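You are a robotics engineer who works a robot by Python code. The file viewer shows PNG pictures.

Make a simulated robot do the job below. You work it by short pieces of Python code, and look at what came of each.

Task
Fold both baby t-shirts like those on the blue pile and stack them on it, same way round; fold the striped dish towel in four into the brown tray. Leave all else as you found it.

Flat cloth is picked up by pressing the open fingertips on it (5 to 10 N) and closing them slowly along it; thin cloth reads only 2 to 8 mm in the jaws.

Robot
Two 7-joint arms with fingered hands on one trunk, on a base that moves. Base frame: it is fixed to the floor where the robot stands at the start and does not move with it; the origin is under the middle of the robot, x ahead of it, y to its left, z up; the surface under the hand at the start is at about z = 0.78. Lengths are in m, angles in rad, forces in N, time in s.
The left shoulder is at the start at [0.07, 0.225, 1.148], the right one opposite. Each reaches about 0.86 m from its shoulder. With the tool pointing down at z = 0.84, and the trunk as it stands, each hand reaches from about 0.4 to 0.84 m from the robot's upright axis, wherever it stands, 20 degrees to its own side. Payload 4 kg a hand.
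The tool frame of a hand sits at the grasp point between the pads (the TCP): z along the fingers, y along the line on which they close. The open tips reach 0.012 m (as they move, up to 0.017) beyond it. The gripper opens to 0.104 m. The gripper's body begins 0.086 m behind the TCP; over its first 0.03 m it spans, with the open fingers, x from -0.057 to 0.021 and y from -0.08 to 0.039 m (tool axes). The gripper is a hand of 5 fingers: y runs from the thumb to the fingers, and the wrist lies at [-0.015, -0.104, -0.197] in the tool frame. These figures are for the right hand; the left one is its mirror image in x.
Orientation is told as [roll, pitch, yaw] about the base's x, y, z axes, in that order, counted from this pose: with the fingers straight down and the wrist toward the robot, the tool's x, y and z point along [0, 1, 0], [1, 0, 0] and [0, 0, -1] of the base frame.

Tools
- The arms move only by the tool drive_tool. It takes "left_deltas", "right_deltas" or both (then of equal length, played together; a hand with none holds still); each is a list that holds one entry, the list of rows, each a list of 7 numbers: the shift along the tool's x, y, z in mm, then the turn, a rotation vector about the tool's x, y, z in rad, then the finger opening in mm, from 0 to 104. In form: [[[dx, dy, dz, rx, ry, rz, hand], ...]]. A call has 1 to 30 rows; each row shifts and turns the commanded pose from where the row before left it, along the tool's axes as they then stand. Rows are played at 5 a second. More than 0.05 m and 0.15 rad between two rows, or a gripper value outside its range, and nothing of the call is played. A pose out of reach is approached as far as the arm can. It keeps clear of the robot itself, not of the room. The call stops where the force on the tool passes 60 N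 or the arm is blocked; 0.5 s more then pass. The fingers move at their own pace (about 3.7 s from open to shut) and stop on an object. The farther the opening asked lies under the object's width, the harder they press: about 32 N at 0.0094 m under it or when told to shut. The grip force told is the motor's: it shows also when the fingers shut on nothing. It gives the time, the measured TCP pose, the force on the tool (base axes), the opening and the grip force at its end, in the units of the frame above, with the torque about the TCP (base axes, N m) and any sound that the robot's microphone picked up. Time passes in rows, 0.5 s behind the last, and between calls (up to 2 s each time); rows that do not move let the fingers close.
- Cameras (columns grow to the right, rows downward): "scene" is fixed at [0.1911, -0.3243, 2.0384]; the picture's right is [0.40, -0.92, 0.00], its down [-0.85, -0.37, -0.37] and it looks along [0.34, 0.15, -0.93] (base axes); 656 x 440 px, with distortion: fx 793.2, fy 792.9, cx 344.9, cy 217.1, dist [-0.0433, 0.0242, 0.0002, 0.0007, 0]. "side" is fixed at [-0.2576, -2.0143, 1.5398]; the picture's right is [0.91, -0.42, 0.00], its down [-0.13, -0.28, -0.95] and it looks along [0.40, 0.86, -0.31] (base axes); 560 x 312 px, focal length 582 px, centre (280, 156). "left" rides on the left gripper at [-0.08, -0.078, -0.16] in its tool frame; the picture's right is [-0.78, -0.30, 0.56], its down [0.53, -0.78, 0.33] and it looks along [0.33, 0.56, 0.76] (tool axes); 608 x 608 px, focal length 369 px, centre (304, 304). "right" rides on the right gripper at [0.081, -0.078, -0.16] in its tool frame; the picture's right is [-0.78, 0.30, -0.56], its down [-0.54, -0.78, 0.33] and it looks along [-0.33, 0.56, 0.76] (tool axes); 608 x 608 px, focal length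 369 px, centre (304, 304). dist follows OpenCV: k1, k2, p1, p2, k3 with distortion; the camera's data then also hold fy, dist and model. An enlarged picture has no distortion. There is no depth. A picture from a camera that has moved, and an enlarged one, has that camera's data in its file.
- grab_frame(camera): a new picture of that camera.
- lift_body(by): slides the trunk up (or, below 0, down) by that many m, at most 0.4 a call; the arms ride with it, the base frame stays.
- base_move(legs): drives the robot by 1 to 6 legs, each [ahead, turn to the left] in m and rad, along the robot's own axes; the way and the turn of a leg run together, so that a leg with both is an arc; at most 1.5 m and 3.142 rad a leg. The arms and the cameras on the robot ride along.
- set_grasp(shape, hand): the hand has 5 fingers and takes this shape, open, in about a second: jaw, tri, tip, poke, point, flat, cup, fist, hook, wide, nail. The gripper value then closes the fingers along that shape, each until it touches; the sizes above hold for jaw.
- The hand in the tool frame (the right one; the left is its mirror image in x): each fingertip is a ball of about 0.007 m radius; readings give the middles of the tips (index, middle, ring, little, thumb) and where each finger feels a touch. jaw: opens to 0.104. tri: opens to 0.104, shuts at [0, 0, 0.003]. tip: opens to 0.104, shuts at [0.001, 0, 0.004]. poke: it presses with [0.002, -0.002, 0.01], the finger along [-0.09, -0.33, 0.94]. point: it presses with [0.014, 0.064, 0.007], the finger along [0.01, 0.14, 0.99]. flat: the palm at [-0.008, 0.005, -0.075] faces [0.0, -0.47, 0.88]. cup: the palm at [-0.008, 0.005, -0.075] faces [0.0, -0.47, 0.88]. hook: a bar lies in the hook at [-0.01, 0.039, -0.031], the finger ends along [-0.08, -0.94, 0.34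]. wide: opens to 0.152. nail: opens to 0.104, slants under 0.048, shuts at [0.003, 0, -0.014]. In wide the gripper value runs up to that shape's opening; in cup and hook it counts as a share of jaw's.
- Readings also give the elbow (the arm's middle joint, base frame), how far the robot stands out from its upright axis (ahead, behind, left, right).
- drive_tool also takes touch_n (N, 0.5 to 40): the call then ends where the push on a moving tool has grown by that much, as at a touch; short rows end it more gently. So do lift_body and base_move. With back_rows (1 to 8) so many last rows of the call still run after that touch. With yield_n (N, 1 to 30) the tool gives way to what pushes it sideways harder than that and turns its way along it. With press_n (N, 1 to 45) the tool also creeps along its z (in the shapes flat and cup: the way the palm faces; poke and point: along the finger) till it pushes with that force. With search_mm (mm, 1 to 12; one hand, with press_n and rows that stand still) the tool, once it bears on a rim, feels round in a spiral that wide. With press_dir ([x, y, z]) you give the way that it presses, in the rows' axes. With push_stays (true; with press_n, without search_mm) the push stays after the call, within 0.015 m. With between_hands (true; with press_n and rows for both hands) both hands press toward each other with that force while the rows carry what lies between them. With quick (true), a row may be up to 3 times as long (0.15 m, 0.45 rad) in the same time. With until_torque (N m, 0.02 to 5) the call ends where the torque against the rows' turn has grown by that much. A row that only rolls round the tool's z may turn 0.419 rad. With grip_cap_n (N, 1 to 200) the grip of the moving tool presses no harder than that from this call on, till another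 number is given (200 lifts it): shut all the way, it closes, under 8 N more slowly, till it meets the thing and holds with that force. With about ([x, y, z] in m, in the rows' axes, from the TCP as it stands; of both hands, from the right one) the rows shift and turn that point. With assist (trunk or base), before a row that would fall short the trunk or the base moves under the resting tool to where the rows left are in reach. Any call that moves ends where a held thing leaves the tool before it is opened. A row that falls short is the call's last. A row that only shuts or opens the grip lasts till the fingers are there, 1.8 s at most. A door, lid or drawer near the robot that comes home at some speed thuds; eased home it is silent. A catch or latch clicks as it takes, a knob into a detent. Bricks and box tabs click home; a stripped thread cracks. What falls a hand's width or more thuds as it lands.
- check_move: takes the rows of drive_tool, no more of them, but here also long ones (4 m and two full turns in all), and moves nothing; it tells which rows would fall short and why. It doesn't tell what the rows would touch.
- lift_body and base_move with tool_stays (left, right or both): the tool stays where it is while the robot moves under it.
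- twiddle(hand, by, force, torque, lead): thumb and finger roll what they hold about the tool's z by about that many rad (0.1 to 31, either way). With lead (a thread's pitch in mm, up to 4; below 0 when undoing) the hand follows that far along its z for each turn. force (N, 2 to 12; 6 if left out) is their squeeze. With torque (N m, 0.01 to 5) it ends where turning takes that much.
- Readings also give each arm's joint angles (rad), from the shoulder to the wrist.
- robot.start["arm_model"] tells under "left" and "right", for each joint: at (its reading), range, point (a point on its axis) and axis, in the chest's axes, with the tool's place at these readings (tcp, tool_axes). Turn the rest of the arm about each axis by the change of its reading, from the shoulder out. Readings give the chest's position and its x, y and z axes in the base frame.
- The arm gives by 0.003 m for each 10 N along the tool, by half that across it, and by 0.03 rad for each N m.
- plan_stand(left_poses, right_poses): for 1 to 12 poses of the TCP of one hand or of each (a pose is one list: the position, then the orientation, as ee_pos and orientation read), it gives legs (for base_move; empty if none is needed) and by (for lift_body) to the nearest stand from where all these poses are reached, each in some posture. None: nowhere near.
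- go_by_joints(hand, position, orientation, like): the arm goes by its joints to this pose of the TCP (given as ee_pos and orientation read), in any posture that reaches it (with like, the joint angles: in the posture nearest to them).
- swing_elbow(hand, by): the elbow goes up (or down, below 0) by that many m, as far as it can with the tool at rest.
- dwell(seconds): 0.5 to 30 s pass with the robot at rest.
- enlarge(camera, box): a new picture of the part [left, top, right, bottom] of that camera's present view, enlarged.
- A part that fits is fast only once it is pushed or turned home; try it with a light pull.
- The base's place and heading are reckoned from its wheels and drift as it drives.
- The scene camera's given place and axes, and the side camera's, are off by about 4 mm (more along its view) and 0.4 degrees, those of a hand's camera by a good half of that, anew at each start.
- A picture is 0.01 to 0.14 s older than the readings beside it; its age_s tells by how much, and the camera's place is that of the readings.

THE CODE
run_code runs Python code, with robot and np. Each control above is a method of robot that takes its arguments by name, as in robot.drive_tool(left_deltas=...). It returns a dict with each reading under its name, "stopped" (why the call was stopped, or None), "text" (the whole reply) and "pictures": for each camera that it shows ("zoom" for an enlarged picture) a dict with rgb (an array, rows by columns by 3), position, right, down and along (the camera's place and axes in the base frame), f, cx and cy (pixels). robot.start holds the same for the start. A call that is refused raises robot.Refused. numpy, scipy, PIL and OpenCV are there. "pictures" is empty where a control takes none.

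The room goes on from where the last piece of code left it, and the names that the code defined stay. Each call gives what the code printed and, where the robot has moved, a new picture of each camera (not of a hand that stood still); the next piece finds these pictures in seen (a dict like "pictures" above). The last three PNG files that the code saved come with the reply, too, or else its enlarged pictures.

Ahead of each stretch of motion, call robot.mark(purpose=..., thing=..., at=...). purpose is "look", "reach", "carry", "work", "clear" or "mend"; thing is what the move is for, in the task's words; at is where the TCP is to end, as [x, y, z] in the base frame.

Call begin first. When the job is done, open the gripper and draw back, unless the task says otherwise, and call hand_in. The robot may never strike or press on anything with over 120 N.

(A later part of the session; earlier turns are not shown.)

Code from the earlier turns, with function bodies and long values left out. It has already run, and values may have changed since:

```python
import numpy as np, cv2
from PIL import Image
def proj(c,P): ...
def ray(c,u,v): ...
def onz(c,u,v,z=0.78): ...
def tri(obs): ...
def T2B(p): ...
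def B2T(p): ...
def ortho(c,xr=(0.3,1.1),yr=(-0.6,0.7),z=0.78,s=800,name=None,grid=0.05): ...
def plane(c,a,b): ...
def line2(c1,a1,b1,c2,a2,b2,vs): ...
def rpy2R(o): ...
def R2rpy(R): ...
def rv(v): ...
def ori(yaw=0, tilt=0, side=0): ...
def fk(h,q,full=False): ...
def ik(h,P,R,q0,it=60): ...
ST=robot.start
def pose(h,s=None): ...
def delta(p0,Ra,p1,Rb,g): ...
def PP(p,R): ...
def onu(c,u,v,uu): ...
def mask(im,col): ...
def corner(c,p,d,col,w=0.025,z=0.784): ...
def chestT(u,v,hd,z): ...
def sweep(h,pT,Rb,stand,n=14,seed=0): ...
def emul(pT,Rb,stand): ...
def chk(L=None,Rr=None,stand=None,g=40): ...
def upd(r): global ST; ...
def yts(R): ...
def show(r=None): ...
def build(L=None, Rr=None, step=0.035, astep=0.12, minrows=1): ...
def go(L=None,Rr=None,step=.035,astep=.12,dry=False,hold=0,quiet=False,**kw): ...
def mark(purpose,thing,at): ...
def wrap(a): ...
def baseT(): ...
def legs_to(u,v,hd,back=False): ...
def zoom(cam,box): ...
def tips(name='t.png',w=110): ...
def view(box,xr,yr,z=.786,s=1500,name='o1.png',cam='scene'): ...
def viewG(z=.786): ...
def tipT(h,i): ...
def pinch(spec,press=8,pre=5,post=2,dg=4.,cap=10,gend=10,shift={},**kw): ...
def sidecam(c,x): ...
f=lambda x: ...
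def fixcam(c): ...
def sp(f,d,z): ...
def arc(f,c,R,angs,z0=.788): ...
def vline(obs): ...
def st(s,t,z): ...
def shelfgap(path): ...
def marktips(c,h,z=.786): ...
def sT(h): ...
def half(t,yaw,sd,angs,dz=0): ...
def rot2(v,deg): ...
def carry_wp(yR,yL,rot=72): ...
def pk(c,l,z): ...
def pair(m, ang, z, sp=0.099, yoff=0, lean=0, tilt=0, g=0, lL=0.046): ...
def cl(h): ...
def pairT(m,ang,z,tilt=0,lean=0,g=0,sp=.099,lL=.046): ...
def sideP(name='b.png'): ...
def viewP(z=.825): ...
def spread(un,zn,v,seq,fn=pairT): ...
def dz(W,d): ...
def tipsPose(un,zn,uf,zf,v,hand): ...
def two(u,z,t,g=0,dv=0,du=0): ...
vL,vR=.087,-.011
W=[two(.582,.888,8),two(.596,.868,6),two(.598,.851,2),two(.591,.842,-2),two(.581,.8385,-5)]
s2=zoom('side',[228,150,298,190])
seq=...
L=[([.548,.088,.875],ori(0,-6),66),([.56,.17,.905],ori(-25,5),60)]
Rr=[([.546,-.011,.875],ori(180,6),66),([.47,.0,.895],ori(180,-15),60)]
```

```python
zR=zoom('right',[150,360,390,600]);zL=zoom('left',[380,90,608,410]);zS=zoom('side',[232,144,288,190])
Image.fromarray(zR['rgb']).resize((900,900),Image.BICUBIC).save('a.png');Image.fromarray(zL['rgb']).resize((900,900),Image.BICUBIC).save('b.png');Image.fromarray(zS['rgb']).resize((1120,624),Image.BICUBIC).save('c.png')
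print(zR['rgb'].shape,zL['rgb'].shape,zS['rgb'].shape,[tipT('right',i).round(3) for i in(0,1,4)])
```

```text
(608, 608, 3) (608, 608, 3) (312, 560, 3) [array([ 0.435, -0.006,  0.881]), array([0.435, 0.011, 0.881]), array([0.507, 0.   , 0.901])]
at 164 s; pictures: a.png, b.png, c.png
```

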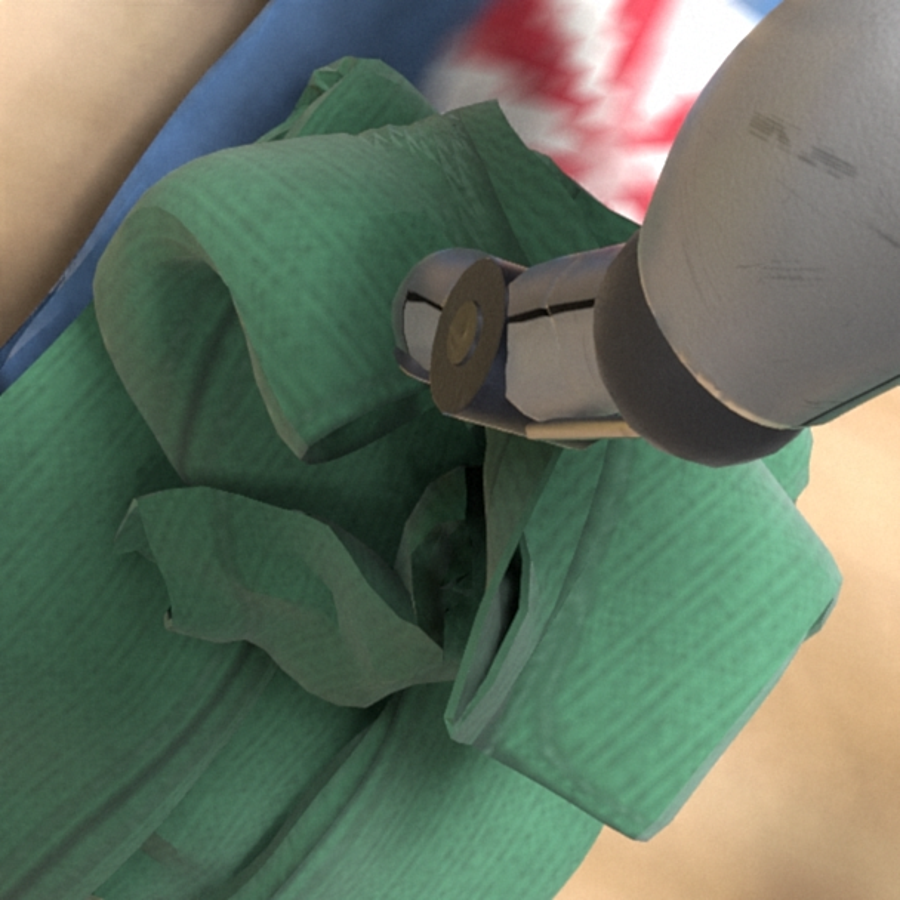

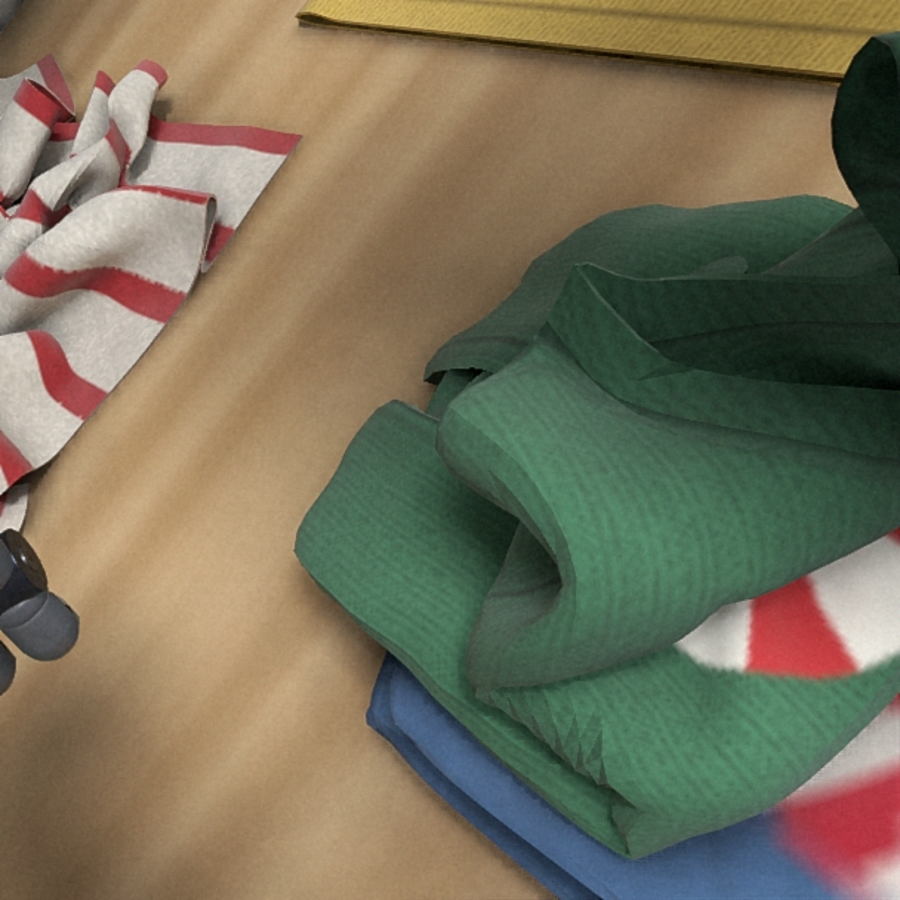

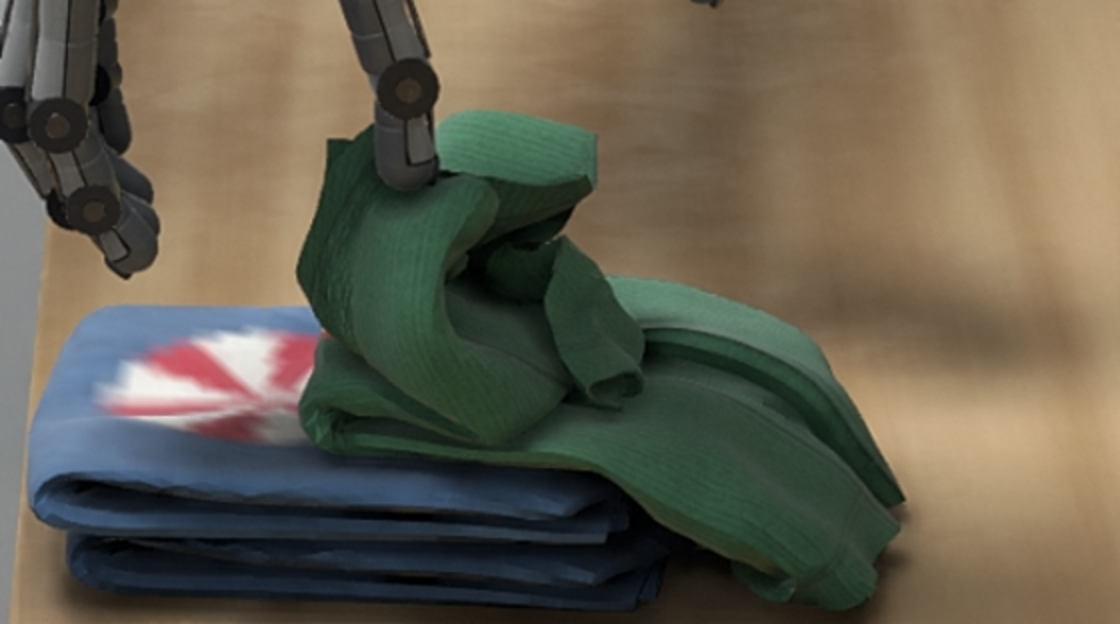

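```python
k=608/900
def T3(n,*obs):
    P,e=tri(obs);print(n,B2T(P).round(4),e);return B2T(P)
T3('L corner',(zR,643*k,840*k),(zL,448*k,412*k),(zS,596/2,136/2))
T3('L neck',(zR,450*k,733*k),(zL,580*k,266*k),(zS,594/2,183/2))
T3('R corner',(zR,306*k,460*k),(zS,497/2,192/2))
T3('L bend',(zR,840*k,585*k),(zL,572*k,570*k))
T3('R bend',(zR,160*k,205*k),(zS,443/2,275/2))
T3('front neck',(zR,497*k,101*k),(zS,328/2,142/2))
T3('sleeve low',(zR,135*k,500*k),(zS,615/2,400/2))
T3('sleeve tip',(zR,365*k,705*k),(zS,640/2,335/2))
```

```text
L corner [0.5586 0.0695 0.8836] [[-10.2, 2.0], [-6.9, 1.5], [-4.7, -0.7]]
L neck [0.556  0.0338 0.8823] [[-14.7, 4.5], [-9.5, 3.7], [-6.7, -1.2]]
R corner [ 0.5319 -0.0043  0.8919] [[-3.7, 9.5], [-3.1, 0.8]]
L bend [0.5168 0.0866 0.8869] [[0.2, 2.5], [2.2, 0.6]]
R bend [ 0.5154 -0.0337  0.8797] [[-9.4, 17.1], [-6.7, 0.7]]
front neck [ 0.4865 -0.0115  0.9099] [[-11.0, 17.8], [-7.1, -0.7]]
sleeve low [ 0.5588 -0.001   0.8316] [[-8.7, 21.0], [-8.3, 2.4]]
sleeve tip [0.5702 0.0514 0.8317] [[-1.8, 6.8], [-2.5, 1.1]]
at 164 s; pictures: none, as the robot has not moved
```

```python
mark('mend','green baby t-shirt',[.537,.059,.89])
L=[([.56,.14,.925],ori(-22,-10),56),([.55,.075,.925],ori(-20,-24),56),([.545,.058,.905],ori(-20,-25),56),([.543,.058,.890],ori(-20,-25),56)]
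Rr=[([.478,-.015,.915],ori(183,-8),56),([.52,-.06,.915],ori(190,15),56),([.525,-.06,.905],ori(195,20),56),([.525,-.06,.90],ori(195,20),56)]
go(L,Rr,step=.02,astep=.12,dry=True)
```

```text
10 rows; shelf gap {'left': 0.139, 'right': 0.033}
every row is in reach
at 164 s; pictures: scene, side
```

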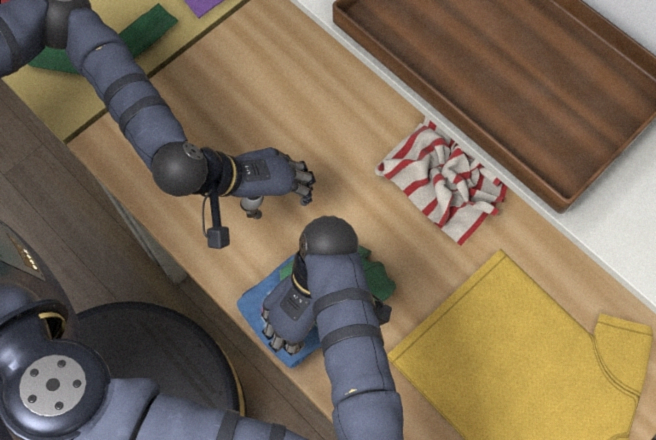

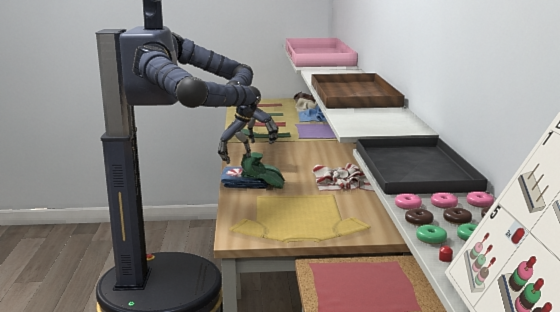

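```python
L=[([.56,.14,.925],ori(-22,-10),56),([.55,.075,.928],ori(-20,-24),56),([.547,.060,.918],ori(-20,-25),56)]
Rr=[([.478,-.015,.917],ori(183,-8),56),([.515,-.065,.92],ori(190,15),56),([.525,-.07,.91],ori(195,20),56)]
go(L,Rr,step=.02,astep=.12)
zR=zoom('right',[150,250,450,550]);zL=zoom('left',[230,230,530,530]);zS=zoom('side',[232,140,298,190])
Image.fromarray(np.hstack([zL['rgb'],zR['rgb']])).save('a.png');Image.fromarray(zS['rgb']).resize((1120,624),Image.BICUBIC).save('c.png')
```

```text
t 166.2 stopped: None
  left [0.5472 0.0609 0.9183] [-20.2 -25.    0. ] F [-1.2 -0.6  2.7] grip 0.0558 0.0 elb [0.48 0.38 1.15] q [ 1.31 -0.28 -1.53  1.15  1.1  -1.48  1.1 ]
  right [ 0.525  -0.0704  0.91  ] [-164.9   20.3   -0.2] F [-1.9 -0.4  0.6] grip 0.0561 0.1 elb [ 0.44 -0.14  1.21] q [ 1.54  0.66 -2.09  1.28  2.   -2.01 -2.85]
  base [0.108 0.277] -0.02 chest z 1.2281
at 166 s; pictures: scene, right, left, side, a.png, c.png
```

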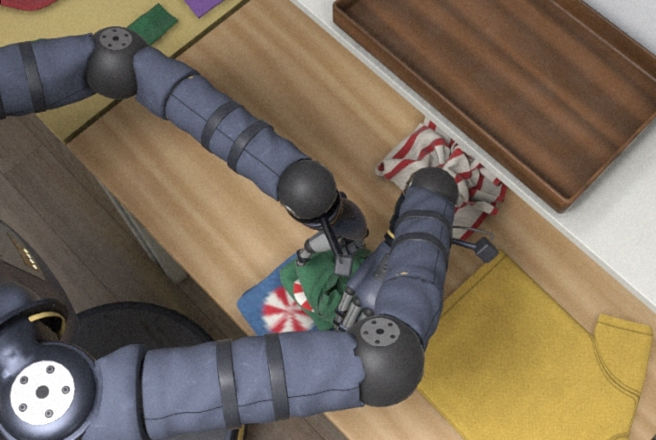

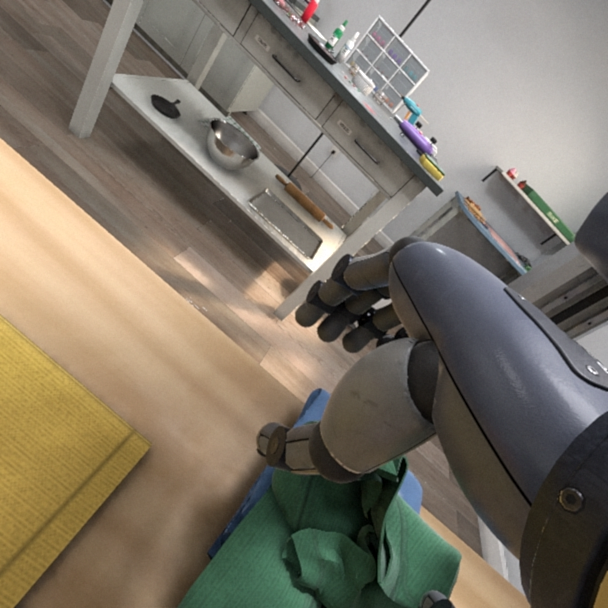

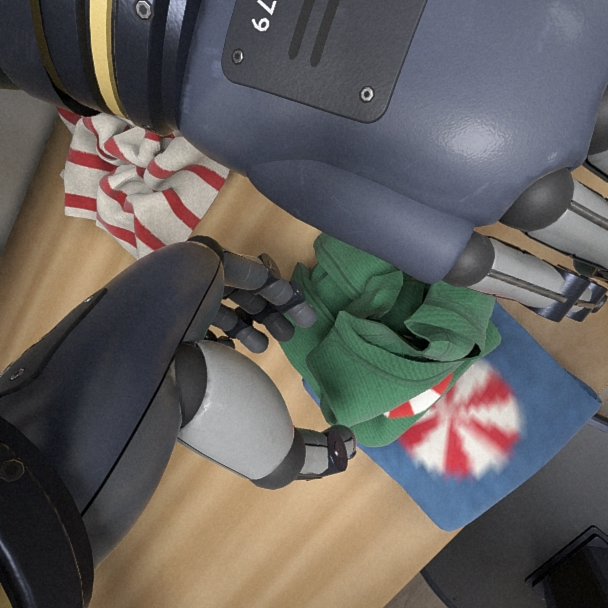

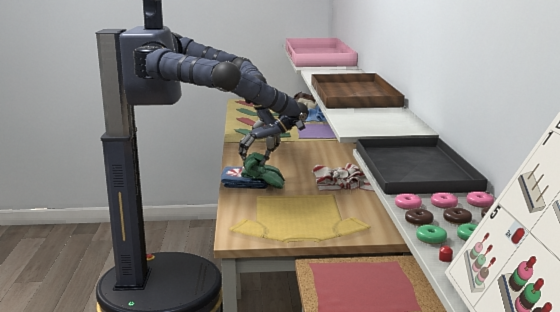

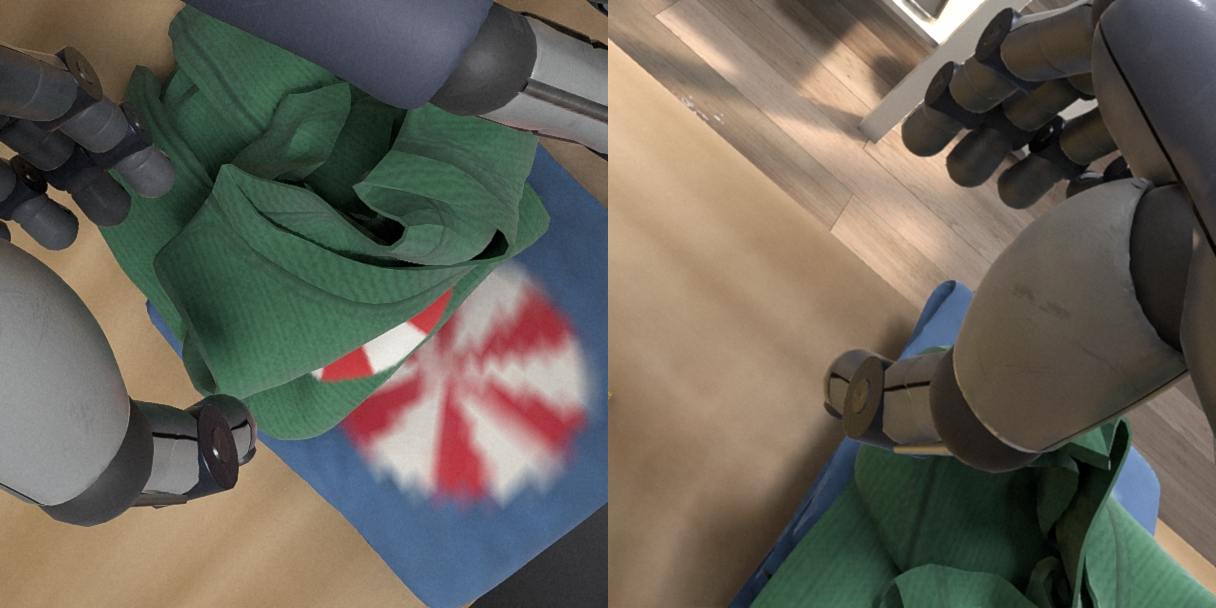

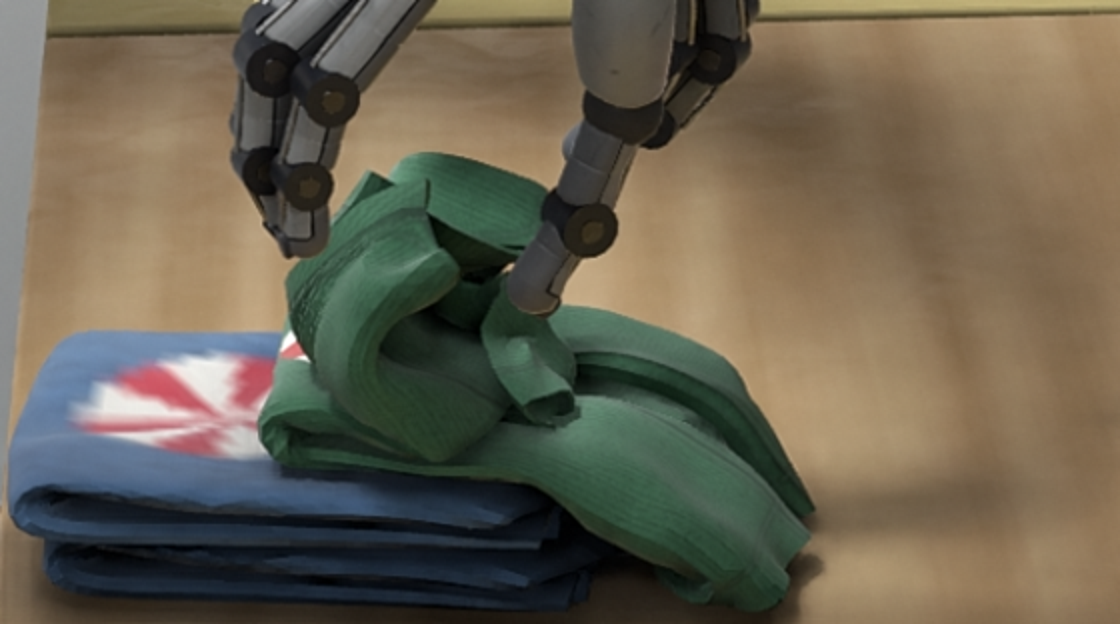

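```python
T3('L bend',(zL,218,396),(zS,410/2,157/2))
T3('L corner',(zL,156,256),(zS,552/2,195/2))
T3('L neck',(zL,228,166),(zS,540/2,245/2))
T3('R neck',(zL,357,187),(zS,428/2,182/2))
T3('R corner',(zL,410,110),(zS,458/2,265/2))
print([tipT('left',i).round(3) for i in(0,1,4)])
```

```text
L bend [0.5238 0.0894 0.883 ] [[-6.0, -5.3], [-3.9, 0.4]]
L corner [0.5655 0.072  0.8753] [[-5.1, -3.4], [-3.2, 1.0]]
L neck [0.5626 0.0348 0.8728] [[-0.3, -0.1], [-0.1, 0.2]]
R neck [0.5289 0.0123 0.9   ] [[-6.0, -4.3], [-3.2, 0.4]]
R corner [ 0.534  -0.0105  0.8824] [[-13.7, -9.4], [-7.7, 0.9]]
[array([0.573, 0.046, 0.9  ]), array([0.579, 0.061, 0.9  ]), array([0.515, 0.073, 0.931])]
at 166 s; pictures: none, as the robot has not moved
```

```python
def fromtip(h,P,R,g,which):
    # TCP such that the fingers' (+1) or thumb's (-1) tip centre stands at P
    return (list(np.array(P)-B2T(R@np.array([0,which*(g/2+7)/1000,.0035]))),R,g)
Rl=ori(-20,-33)
L=[fromtip('left',[.585,.052,.885],ori(-20,-29),46,1),fromtip('left',[.583,.052,.861],Rl,42,1),fromtip('left',[.566,.055,.861],Rl,38,1),fromtip('left',[.559,.056,.865],Rl,32,1),fromtip('left',[.556,.057,.869],Rl,26,1),fromtip('left',[.554,.057,.873],Rl,20,1),fromtip('left',[.553,.057,.877],Rl,14,1),fromtip('left',[.552,.057,.88],Rl,8,1)]
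L+=[(L[-1][0],Rl,0)]*2
Rr=[([.525,-.078,.895],ori(195,20),56)]+[([.525,-.082,.885],ori(195,20),56)]*(len(L)-1)
go(L,Rr,step=.012,astep=.08,dry=True)
```

```text
13 rows; shelf gap {'left': 0.121, 'right': 0.034}
left hand would fall short: row 4 (row 4: the arm would meet the robot's body; short by 0.012 m and 0.035 rad; another posture of the arm reaches the last pose; with assist the robot looks for a place from which the rows are in reach)
at 166 s; pictures: scene, side
```

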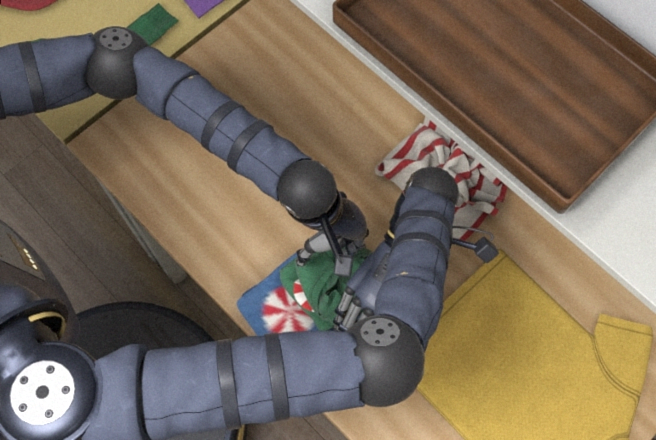

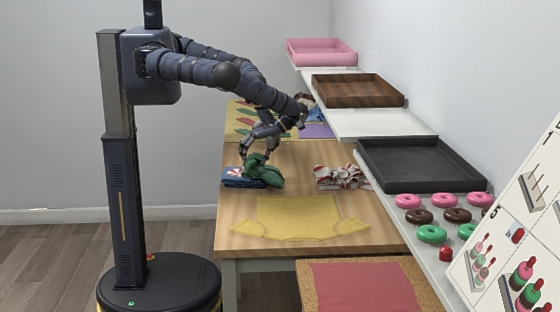

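```python
import inspect
show()
```

```text
t 166.2 stopped: None
  left [0.5472 0.0609 0.9183] [-20.2 -25.    0. ] F [-1.2 -0.6  2.7] grip 0.0558 0.0 elb [0.48 0.38 1.15] q [ 1.31 -0.28 -1.53  1.15  1.1  -1.48  1.1 ]
  right [ 0.525  -0.0704  0.91  ] [-164.9   20.3   -0.2] F [-1.9 -0.4  0.6] grip 0.0561 0.1 elb [ 0.44 -0.14  1.21] q [ 1.54  0.66 -2.09  1.28  2.   -2.01 -2.85]
  base [0.108 0.277] -0.02 chest z 1.2281
at 166 s; pictures: none, as the robot has not moved
```

```python
c=viewP(.85);s2=sideP()
gl=robot.grab_frame(camera='left')['pictures']['left'];gr=robot.grab_frame(camera='right')['pictures']['right']
Image.fromarray(np.hstack([gl['rgb'],gr['rgb']])).save('t.png')
```

```text
at 166 s; pictures: o1.png, b.png, t.png
```

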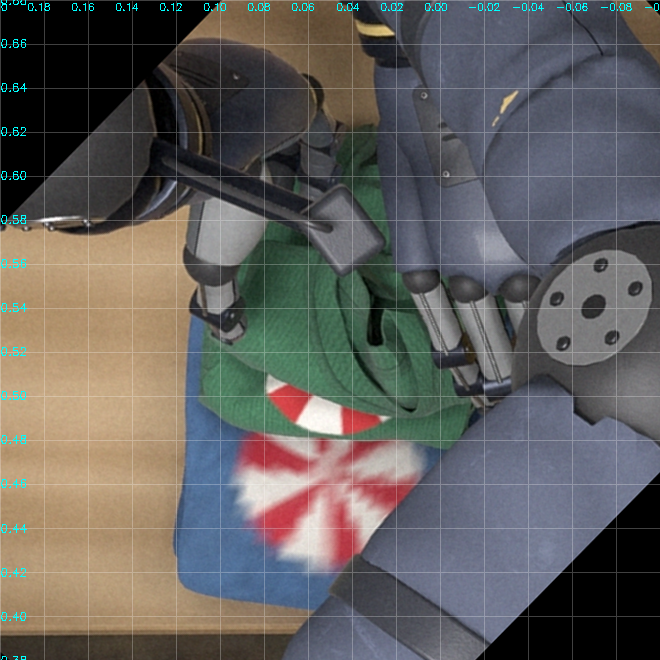

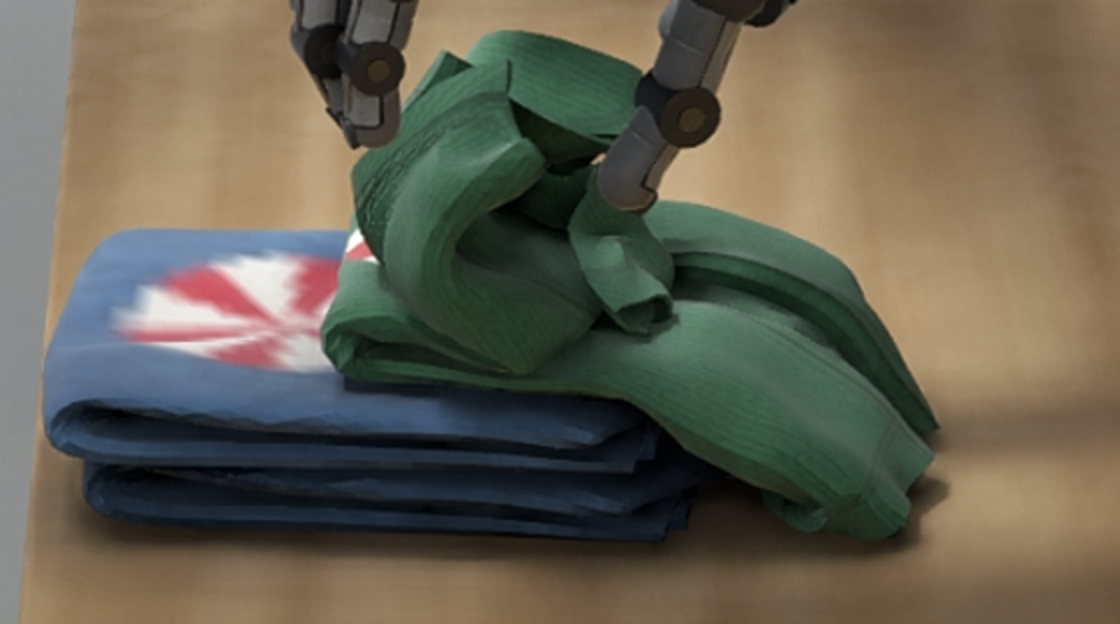

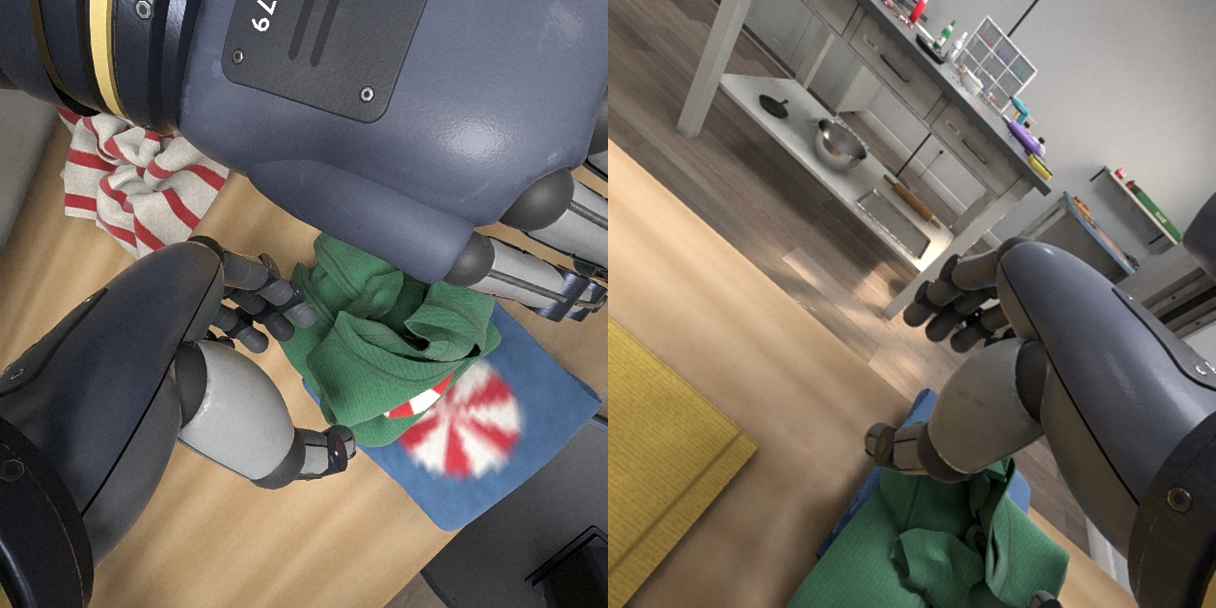

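```python
zl=zoom('left',[270,220,520,470]);zr=zoom('right',[220,420,480,608])
def annotate(c,pts,name,scale=1.6):
    im=cv2.resize(np.ascontiguousarray(c['rgb']),None,fx=scale,fy=scale,interpolation=cv2.INTER_CUBIC)
    for n,P in pts.items():
        q=proj(c,T2B(P))*scale
        if np.isnan(q).any():continue
        cv2.circle(im,(int(q[0]),int(q[1])),4,(255,255,0),1);cv2.putText(im,n,(int(q[0])+5,int(q[1])-5),0,.5,(255,255,0),1)
    Image.fromarray(im).save(name)
pts=dict(Lc=(0.565,0.072,0.875),Ln=(0.563,0.035,0.873),Lb=(0.524,0.089,0.883),Rn=(0.529,0.012,0.90),Rc=(0.534,-0.010,0.882),Rb=(0.515,-0.034,0.88))
annotate(zl,pts,'a.png');annotate(zr,pts,'c.png');annotate(s2,pts,'b.png',2)
```

```text
at 166 s; pictures: a.png, c.png, b.png
```

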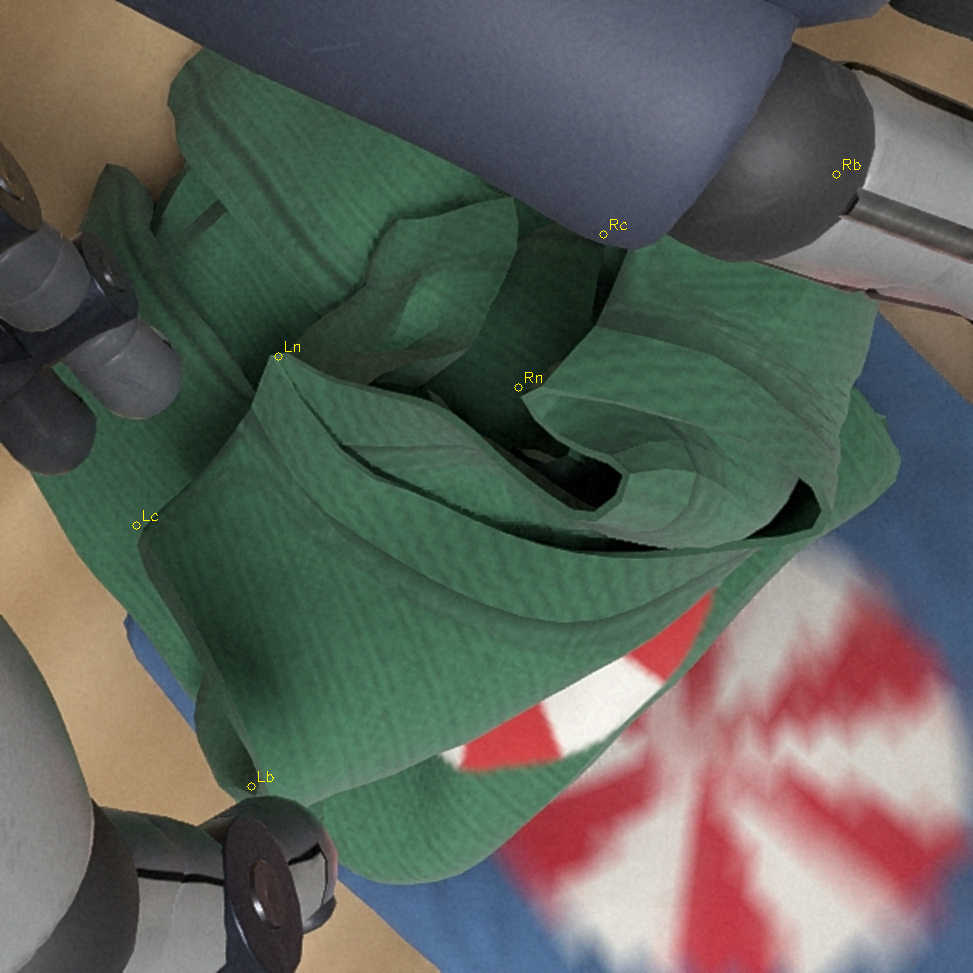

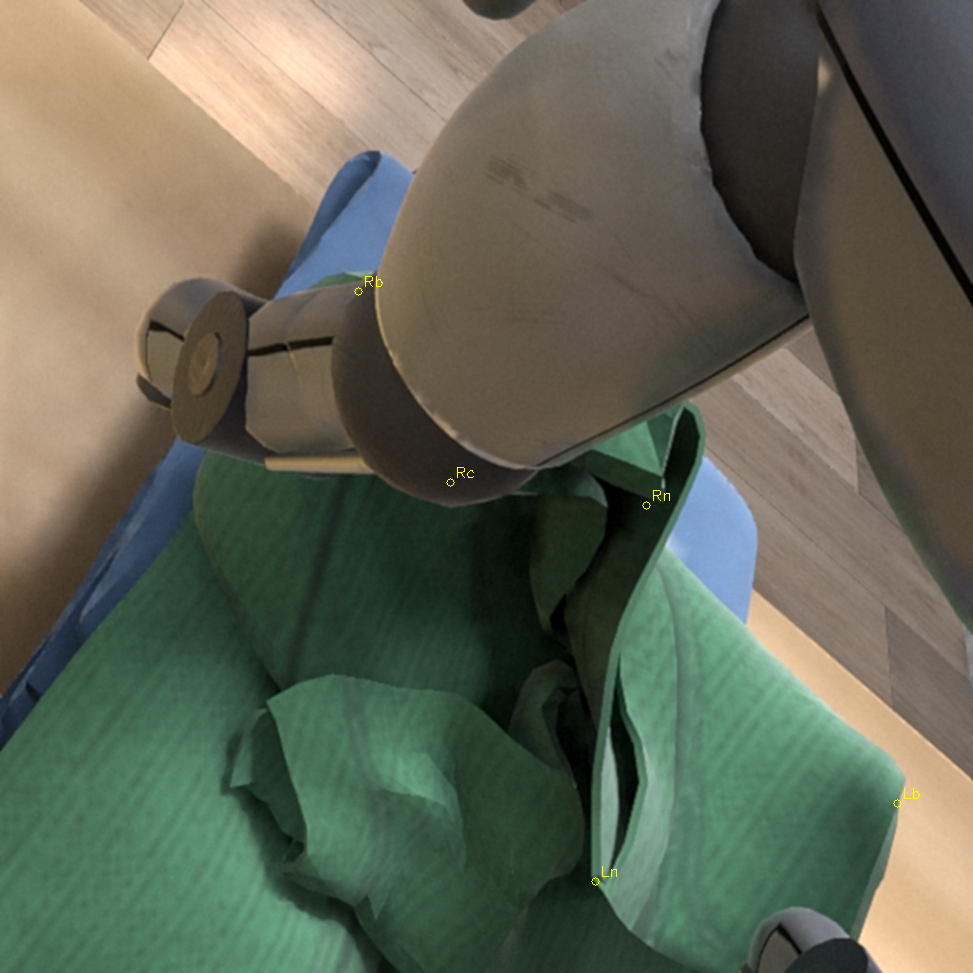

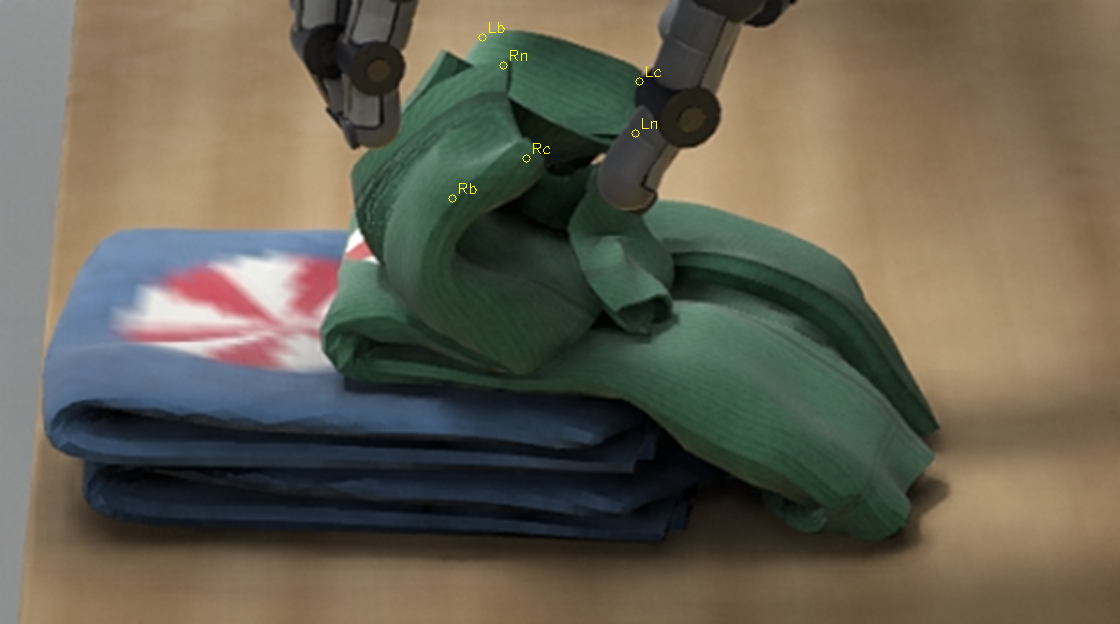

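```python
def planL(t=-28,y=-15):
    R=ori(y,t)
    return [fromtip('left',(.586,.054,.888),R,50,1),fromtip('left',(.583,.054,.861),R,46,1),fromtip('left',(.566,.056,.861),R,40,1),
            fromtip('left',(.556,.057,.864),R,32,1),fromtip('left',(.553,.057,.869),R,22,1),fromtip('left',(.552,.057,.874),R,12,1),fromtip('left',(.552,.057,.879),R,0,1)]
for t,y,dv in((-28,-15,0),(-28,-15,-.015),(-33,-15,-.015),(-33,-15,-.03),(-25,-15,0),(-30,-5,-.015)):
    L=planL(t,y);Rr=[([.525,-.0704+dv,.91],ori(195,20),56)]*len(L)
    print(t,y,dv);go(L,Rr,dry=True)
```

```text
-28 -15 0
7 rows; shelf gap {'left': 0.126, 'right': 0.031}
every row is in reach
-28 -15 -0.015
7 rows; shelf gap {'left': 0.126, 'right': 0.031}
every row is in reach
-33 -15 -0.015
8 rows; shelf gap {'left': 0.113, 'right': 0.031}
left hand would fall short: row 3 (row 3: the arm would meet the robot's body; short by 0.025 m and 0.0 rad; another posture of the arm reaches the last pose; with assist the robot looks for a place from which the rows are in reach)
-33 -15 -0.03
8 rows; shelf gap {'left': 0.113, 'right': 0.031}
left hand would fall short: row 3 (row 3: the arm would meet the robot's body; short by 0.025 m and 0.0 rad; another posture of the arm reaches the last pose; with assist the robot looks for a place from which the rows are in reach)
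-25 -15 0
7 rows; shelf gap {'left': 0.134, 'right': 0.031}
every row is in reach
-30 -5 -0.015
9 rows; shelf gap {'left': 0.123, 'right': 0.031}
every row is in reach
at 166 s; pictures: scene, side
```

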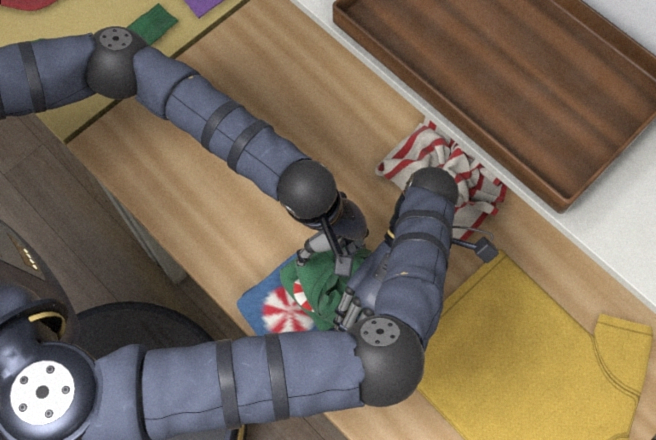

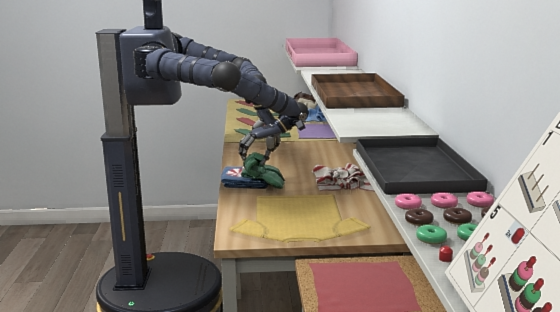

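```python
RL=ori(-15,-28)
L=[fromtip('left',P,RL,56,1) for P in((.587,.056,.890),(.584,.056,.872),(.581,.057,.861),(.567,.058,.860),(.555,.059,.864))]
go(L,dry=True)
mark('mend','green t-shirt: left shoulder',L[-1][0])
go(L)
print(tipT('left',0),tipT('left',1),tipT('left',4))
a,b=tips();s2=sideP()
```

```text
5 rows; shelf gap {'left': 0.127}
every row is in reach
t 167.7 stopped: None
  left [0.5272 0.0667 0.8832] [-14.6 -27.8  -0. ] F [-1.3 -0.6  0.9] grip 0.0558 0.1 elb [0.48 0.39 1.12] q [ 1.23 -0.27 -1.55  1.17  1.07 -1.48  1.21]
  right [ 0.5248 -0.0701  0.9099] [-164.9   20.2   -0.2] F [-0.4 -0.7  1.8] grip 0.0561 0.0 elb [ 0.44 -0.14  1.21] q [ 1.54  0.66 -2.09  1.28  2.   -2.01 -2.84]
  base [0.108 0.277] -0.02 chest z 1.2281
[0.55393076 0.05440992 0.86307861] [0.55818763 0.06983494 0.86329739] [0.49503747 0.07523903 0.89768812]
at 168 s; pictures: scene, left, side, t.png, b.png
```

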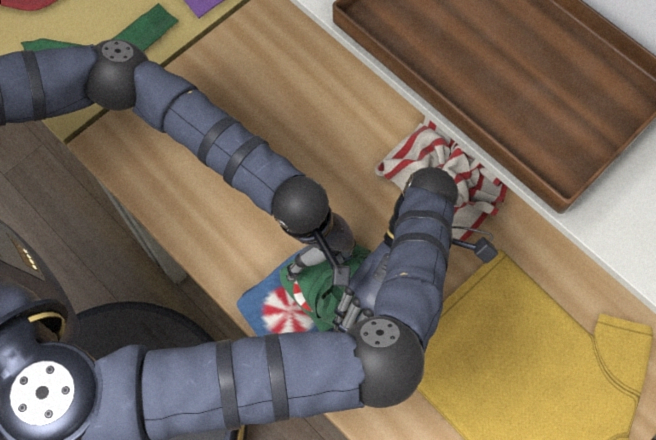

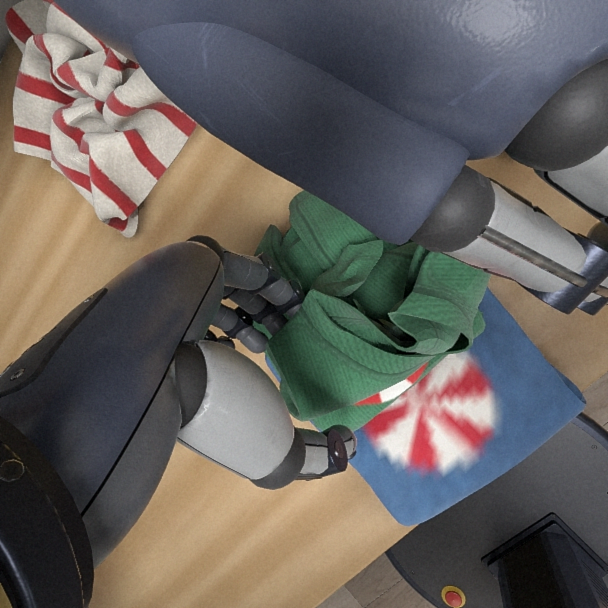

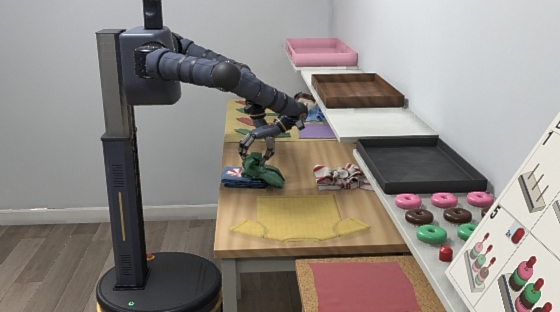

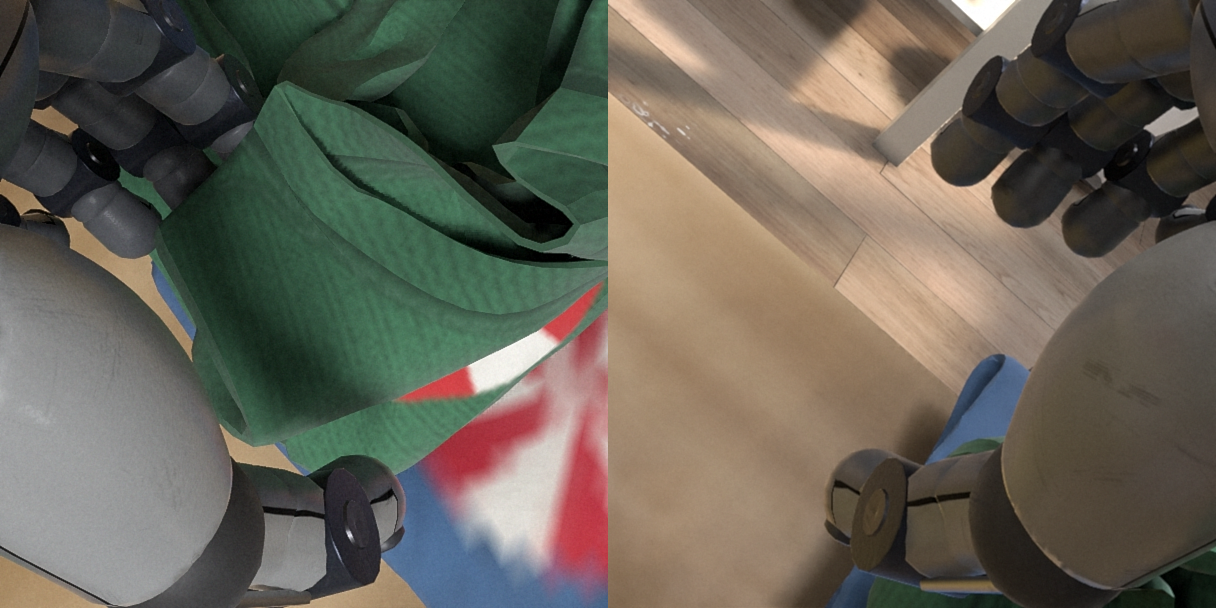

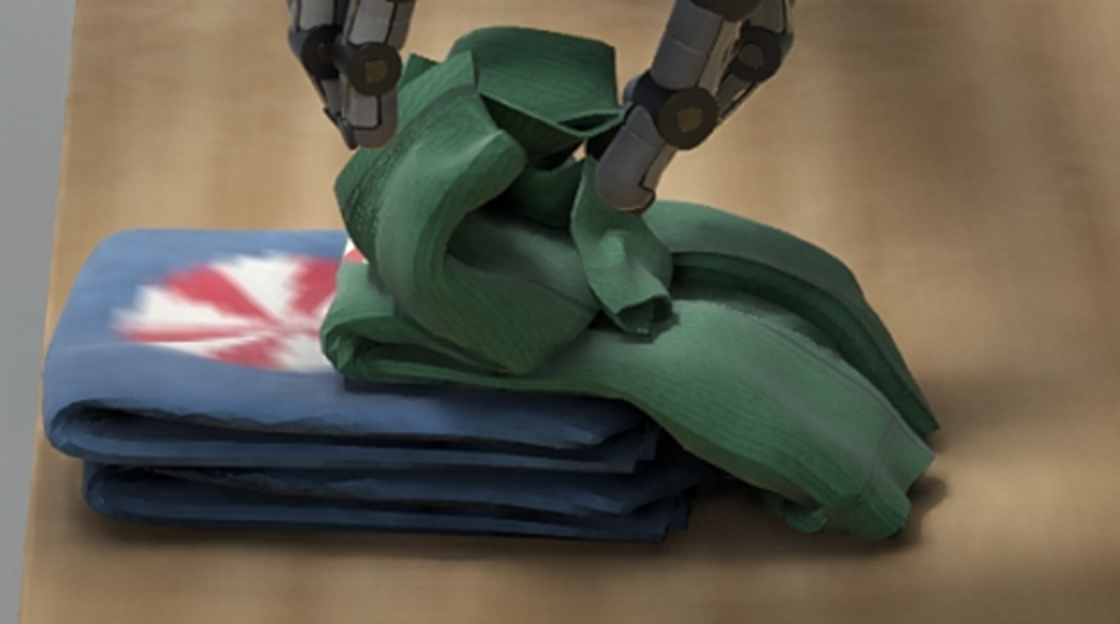

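```python
gs=np.linspace(51,0,11)
L=[fromtip('left',(np.interp(-g,[-56,-38,-20,0],[.555,.553,.550,.546]),.059,np.interp(-g,[-56,-38,-20,0],[.864,.867,.871,.876])),RL,g,1) for g in gs]
mark('mend','green t-shirt: left shoulder',L[-1][0])
go(L,hold=2,grip_cap_n=12)
print(ST['left_fingertips'])
a,b=tips();s2=sideP()
```

```text
t 171.1 stopped: None
  left [0.5412 0.0593 0.883 ] [-15.1 -27.9   0. ] F [-2.9 -0.1  1.7] grip 0.0 11.7 elb [0.47 0.38 1.13] q [ 1.23 -0.31 -1.54  1.07  1.08 -1.46  1.15]
  right [ 0.5246 -0.0701  0.91  ] [-164.9   20.2   -0.2] F [-0.4 -0.6  1.9] grip 0.0561 0.1 elb [ 0.44 -0.14  1.21] q [ 1.54  0.66 -2.09  1.28  2.   -2.01 -2.84]
  base [0.108 0.277] -0.022 chest z 1.2281
[[-0.0056, 0.0028, 0.0037], [0.0111, 0.0013, 0.0038], [0.0283, 0.0006, -0.0004], [0.0424, 0.0018, -0.0125], [0.0004, -0.0091, 0.0033]]
at 171 s; pictures: scene, left, side, t.png, b.png
```

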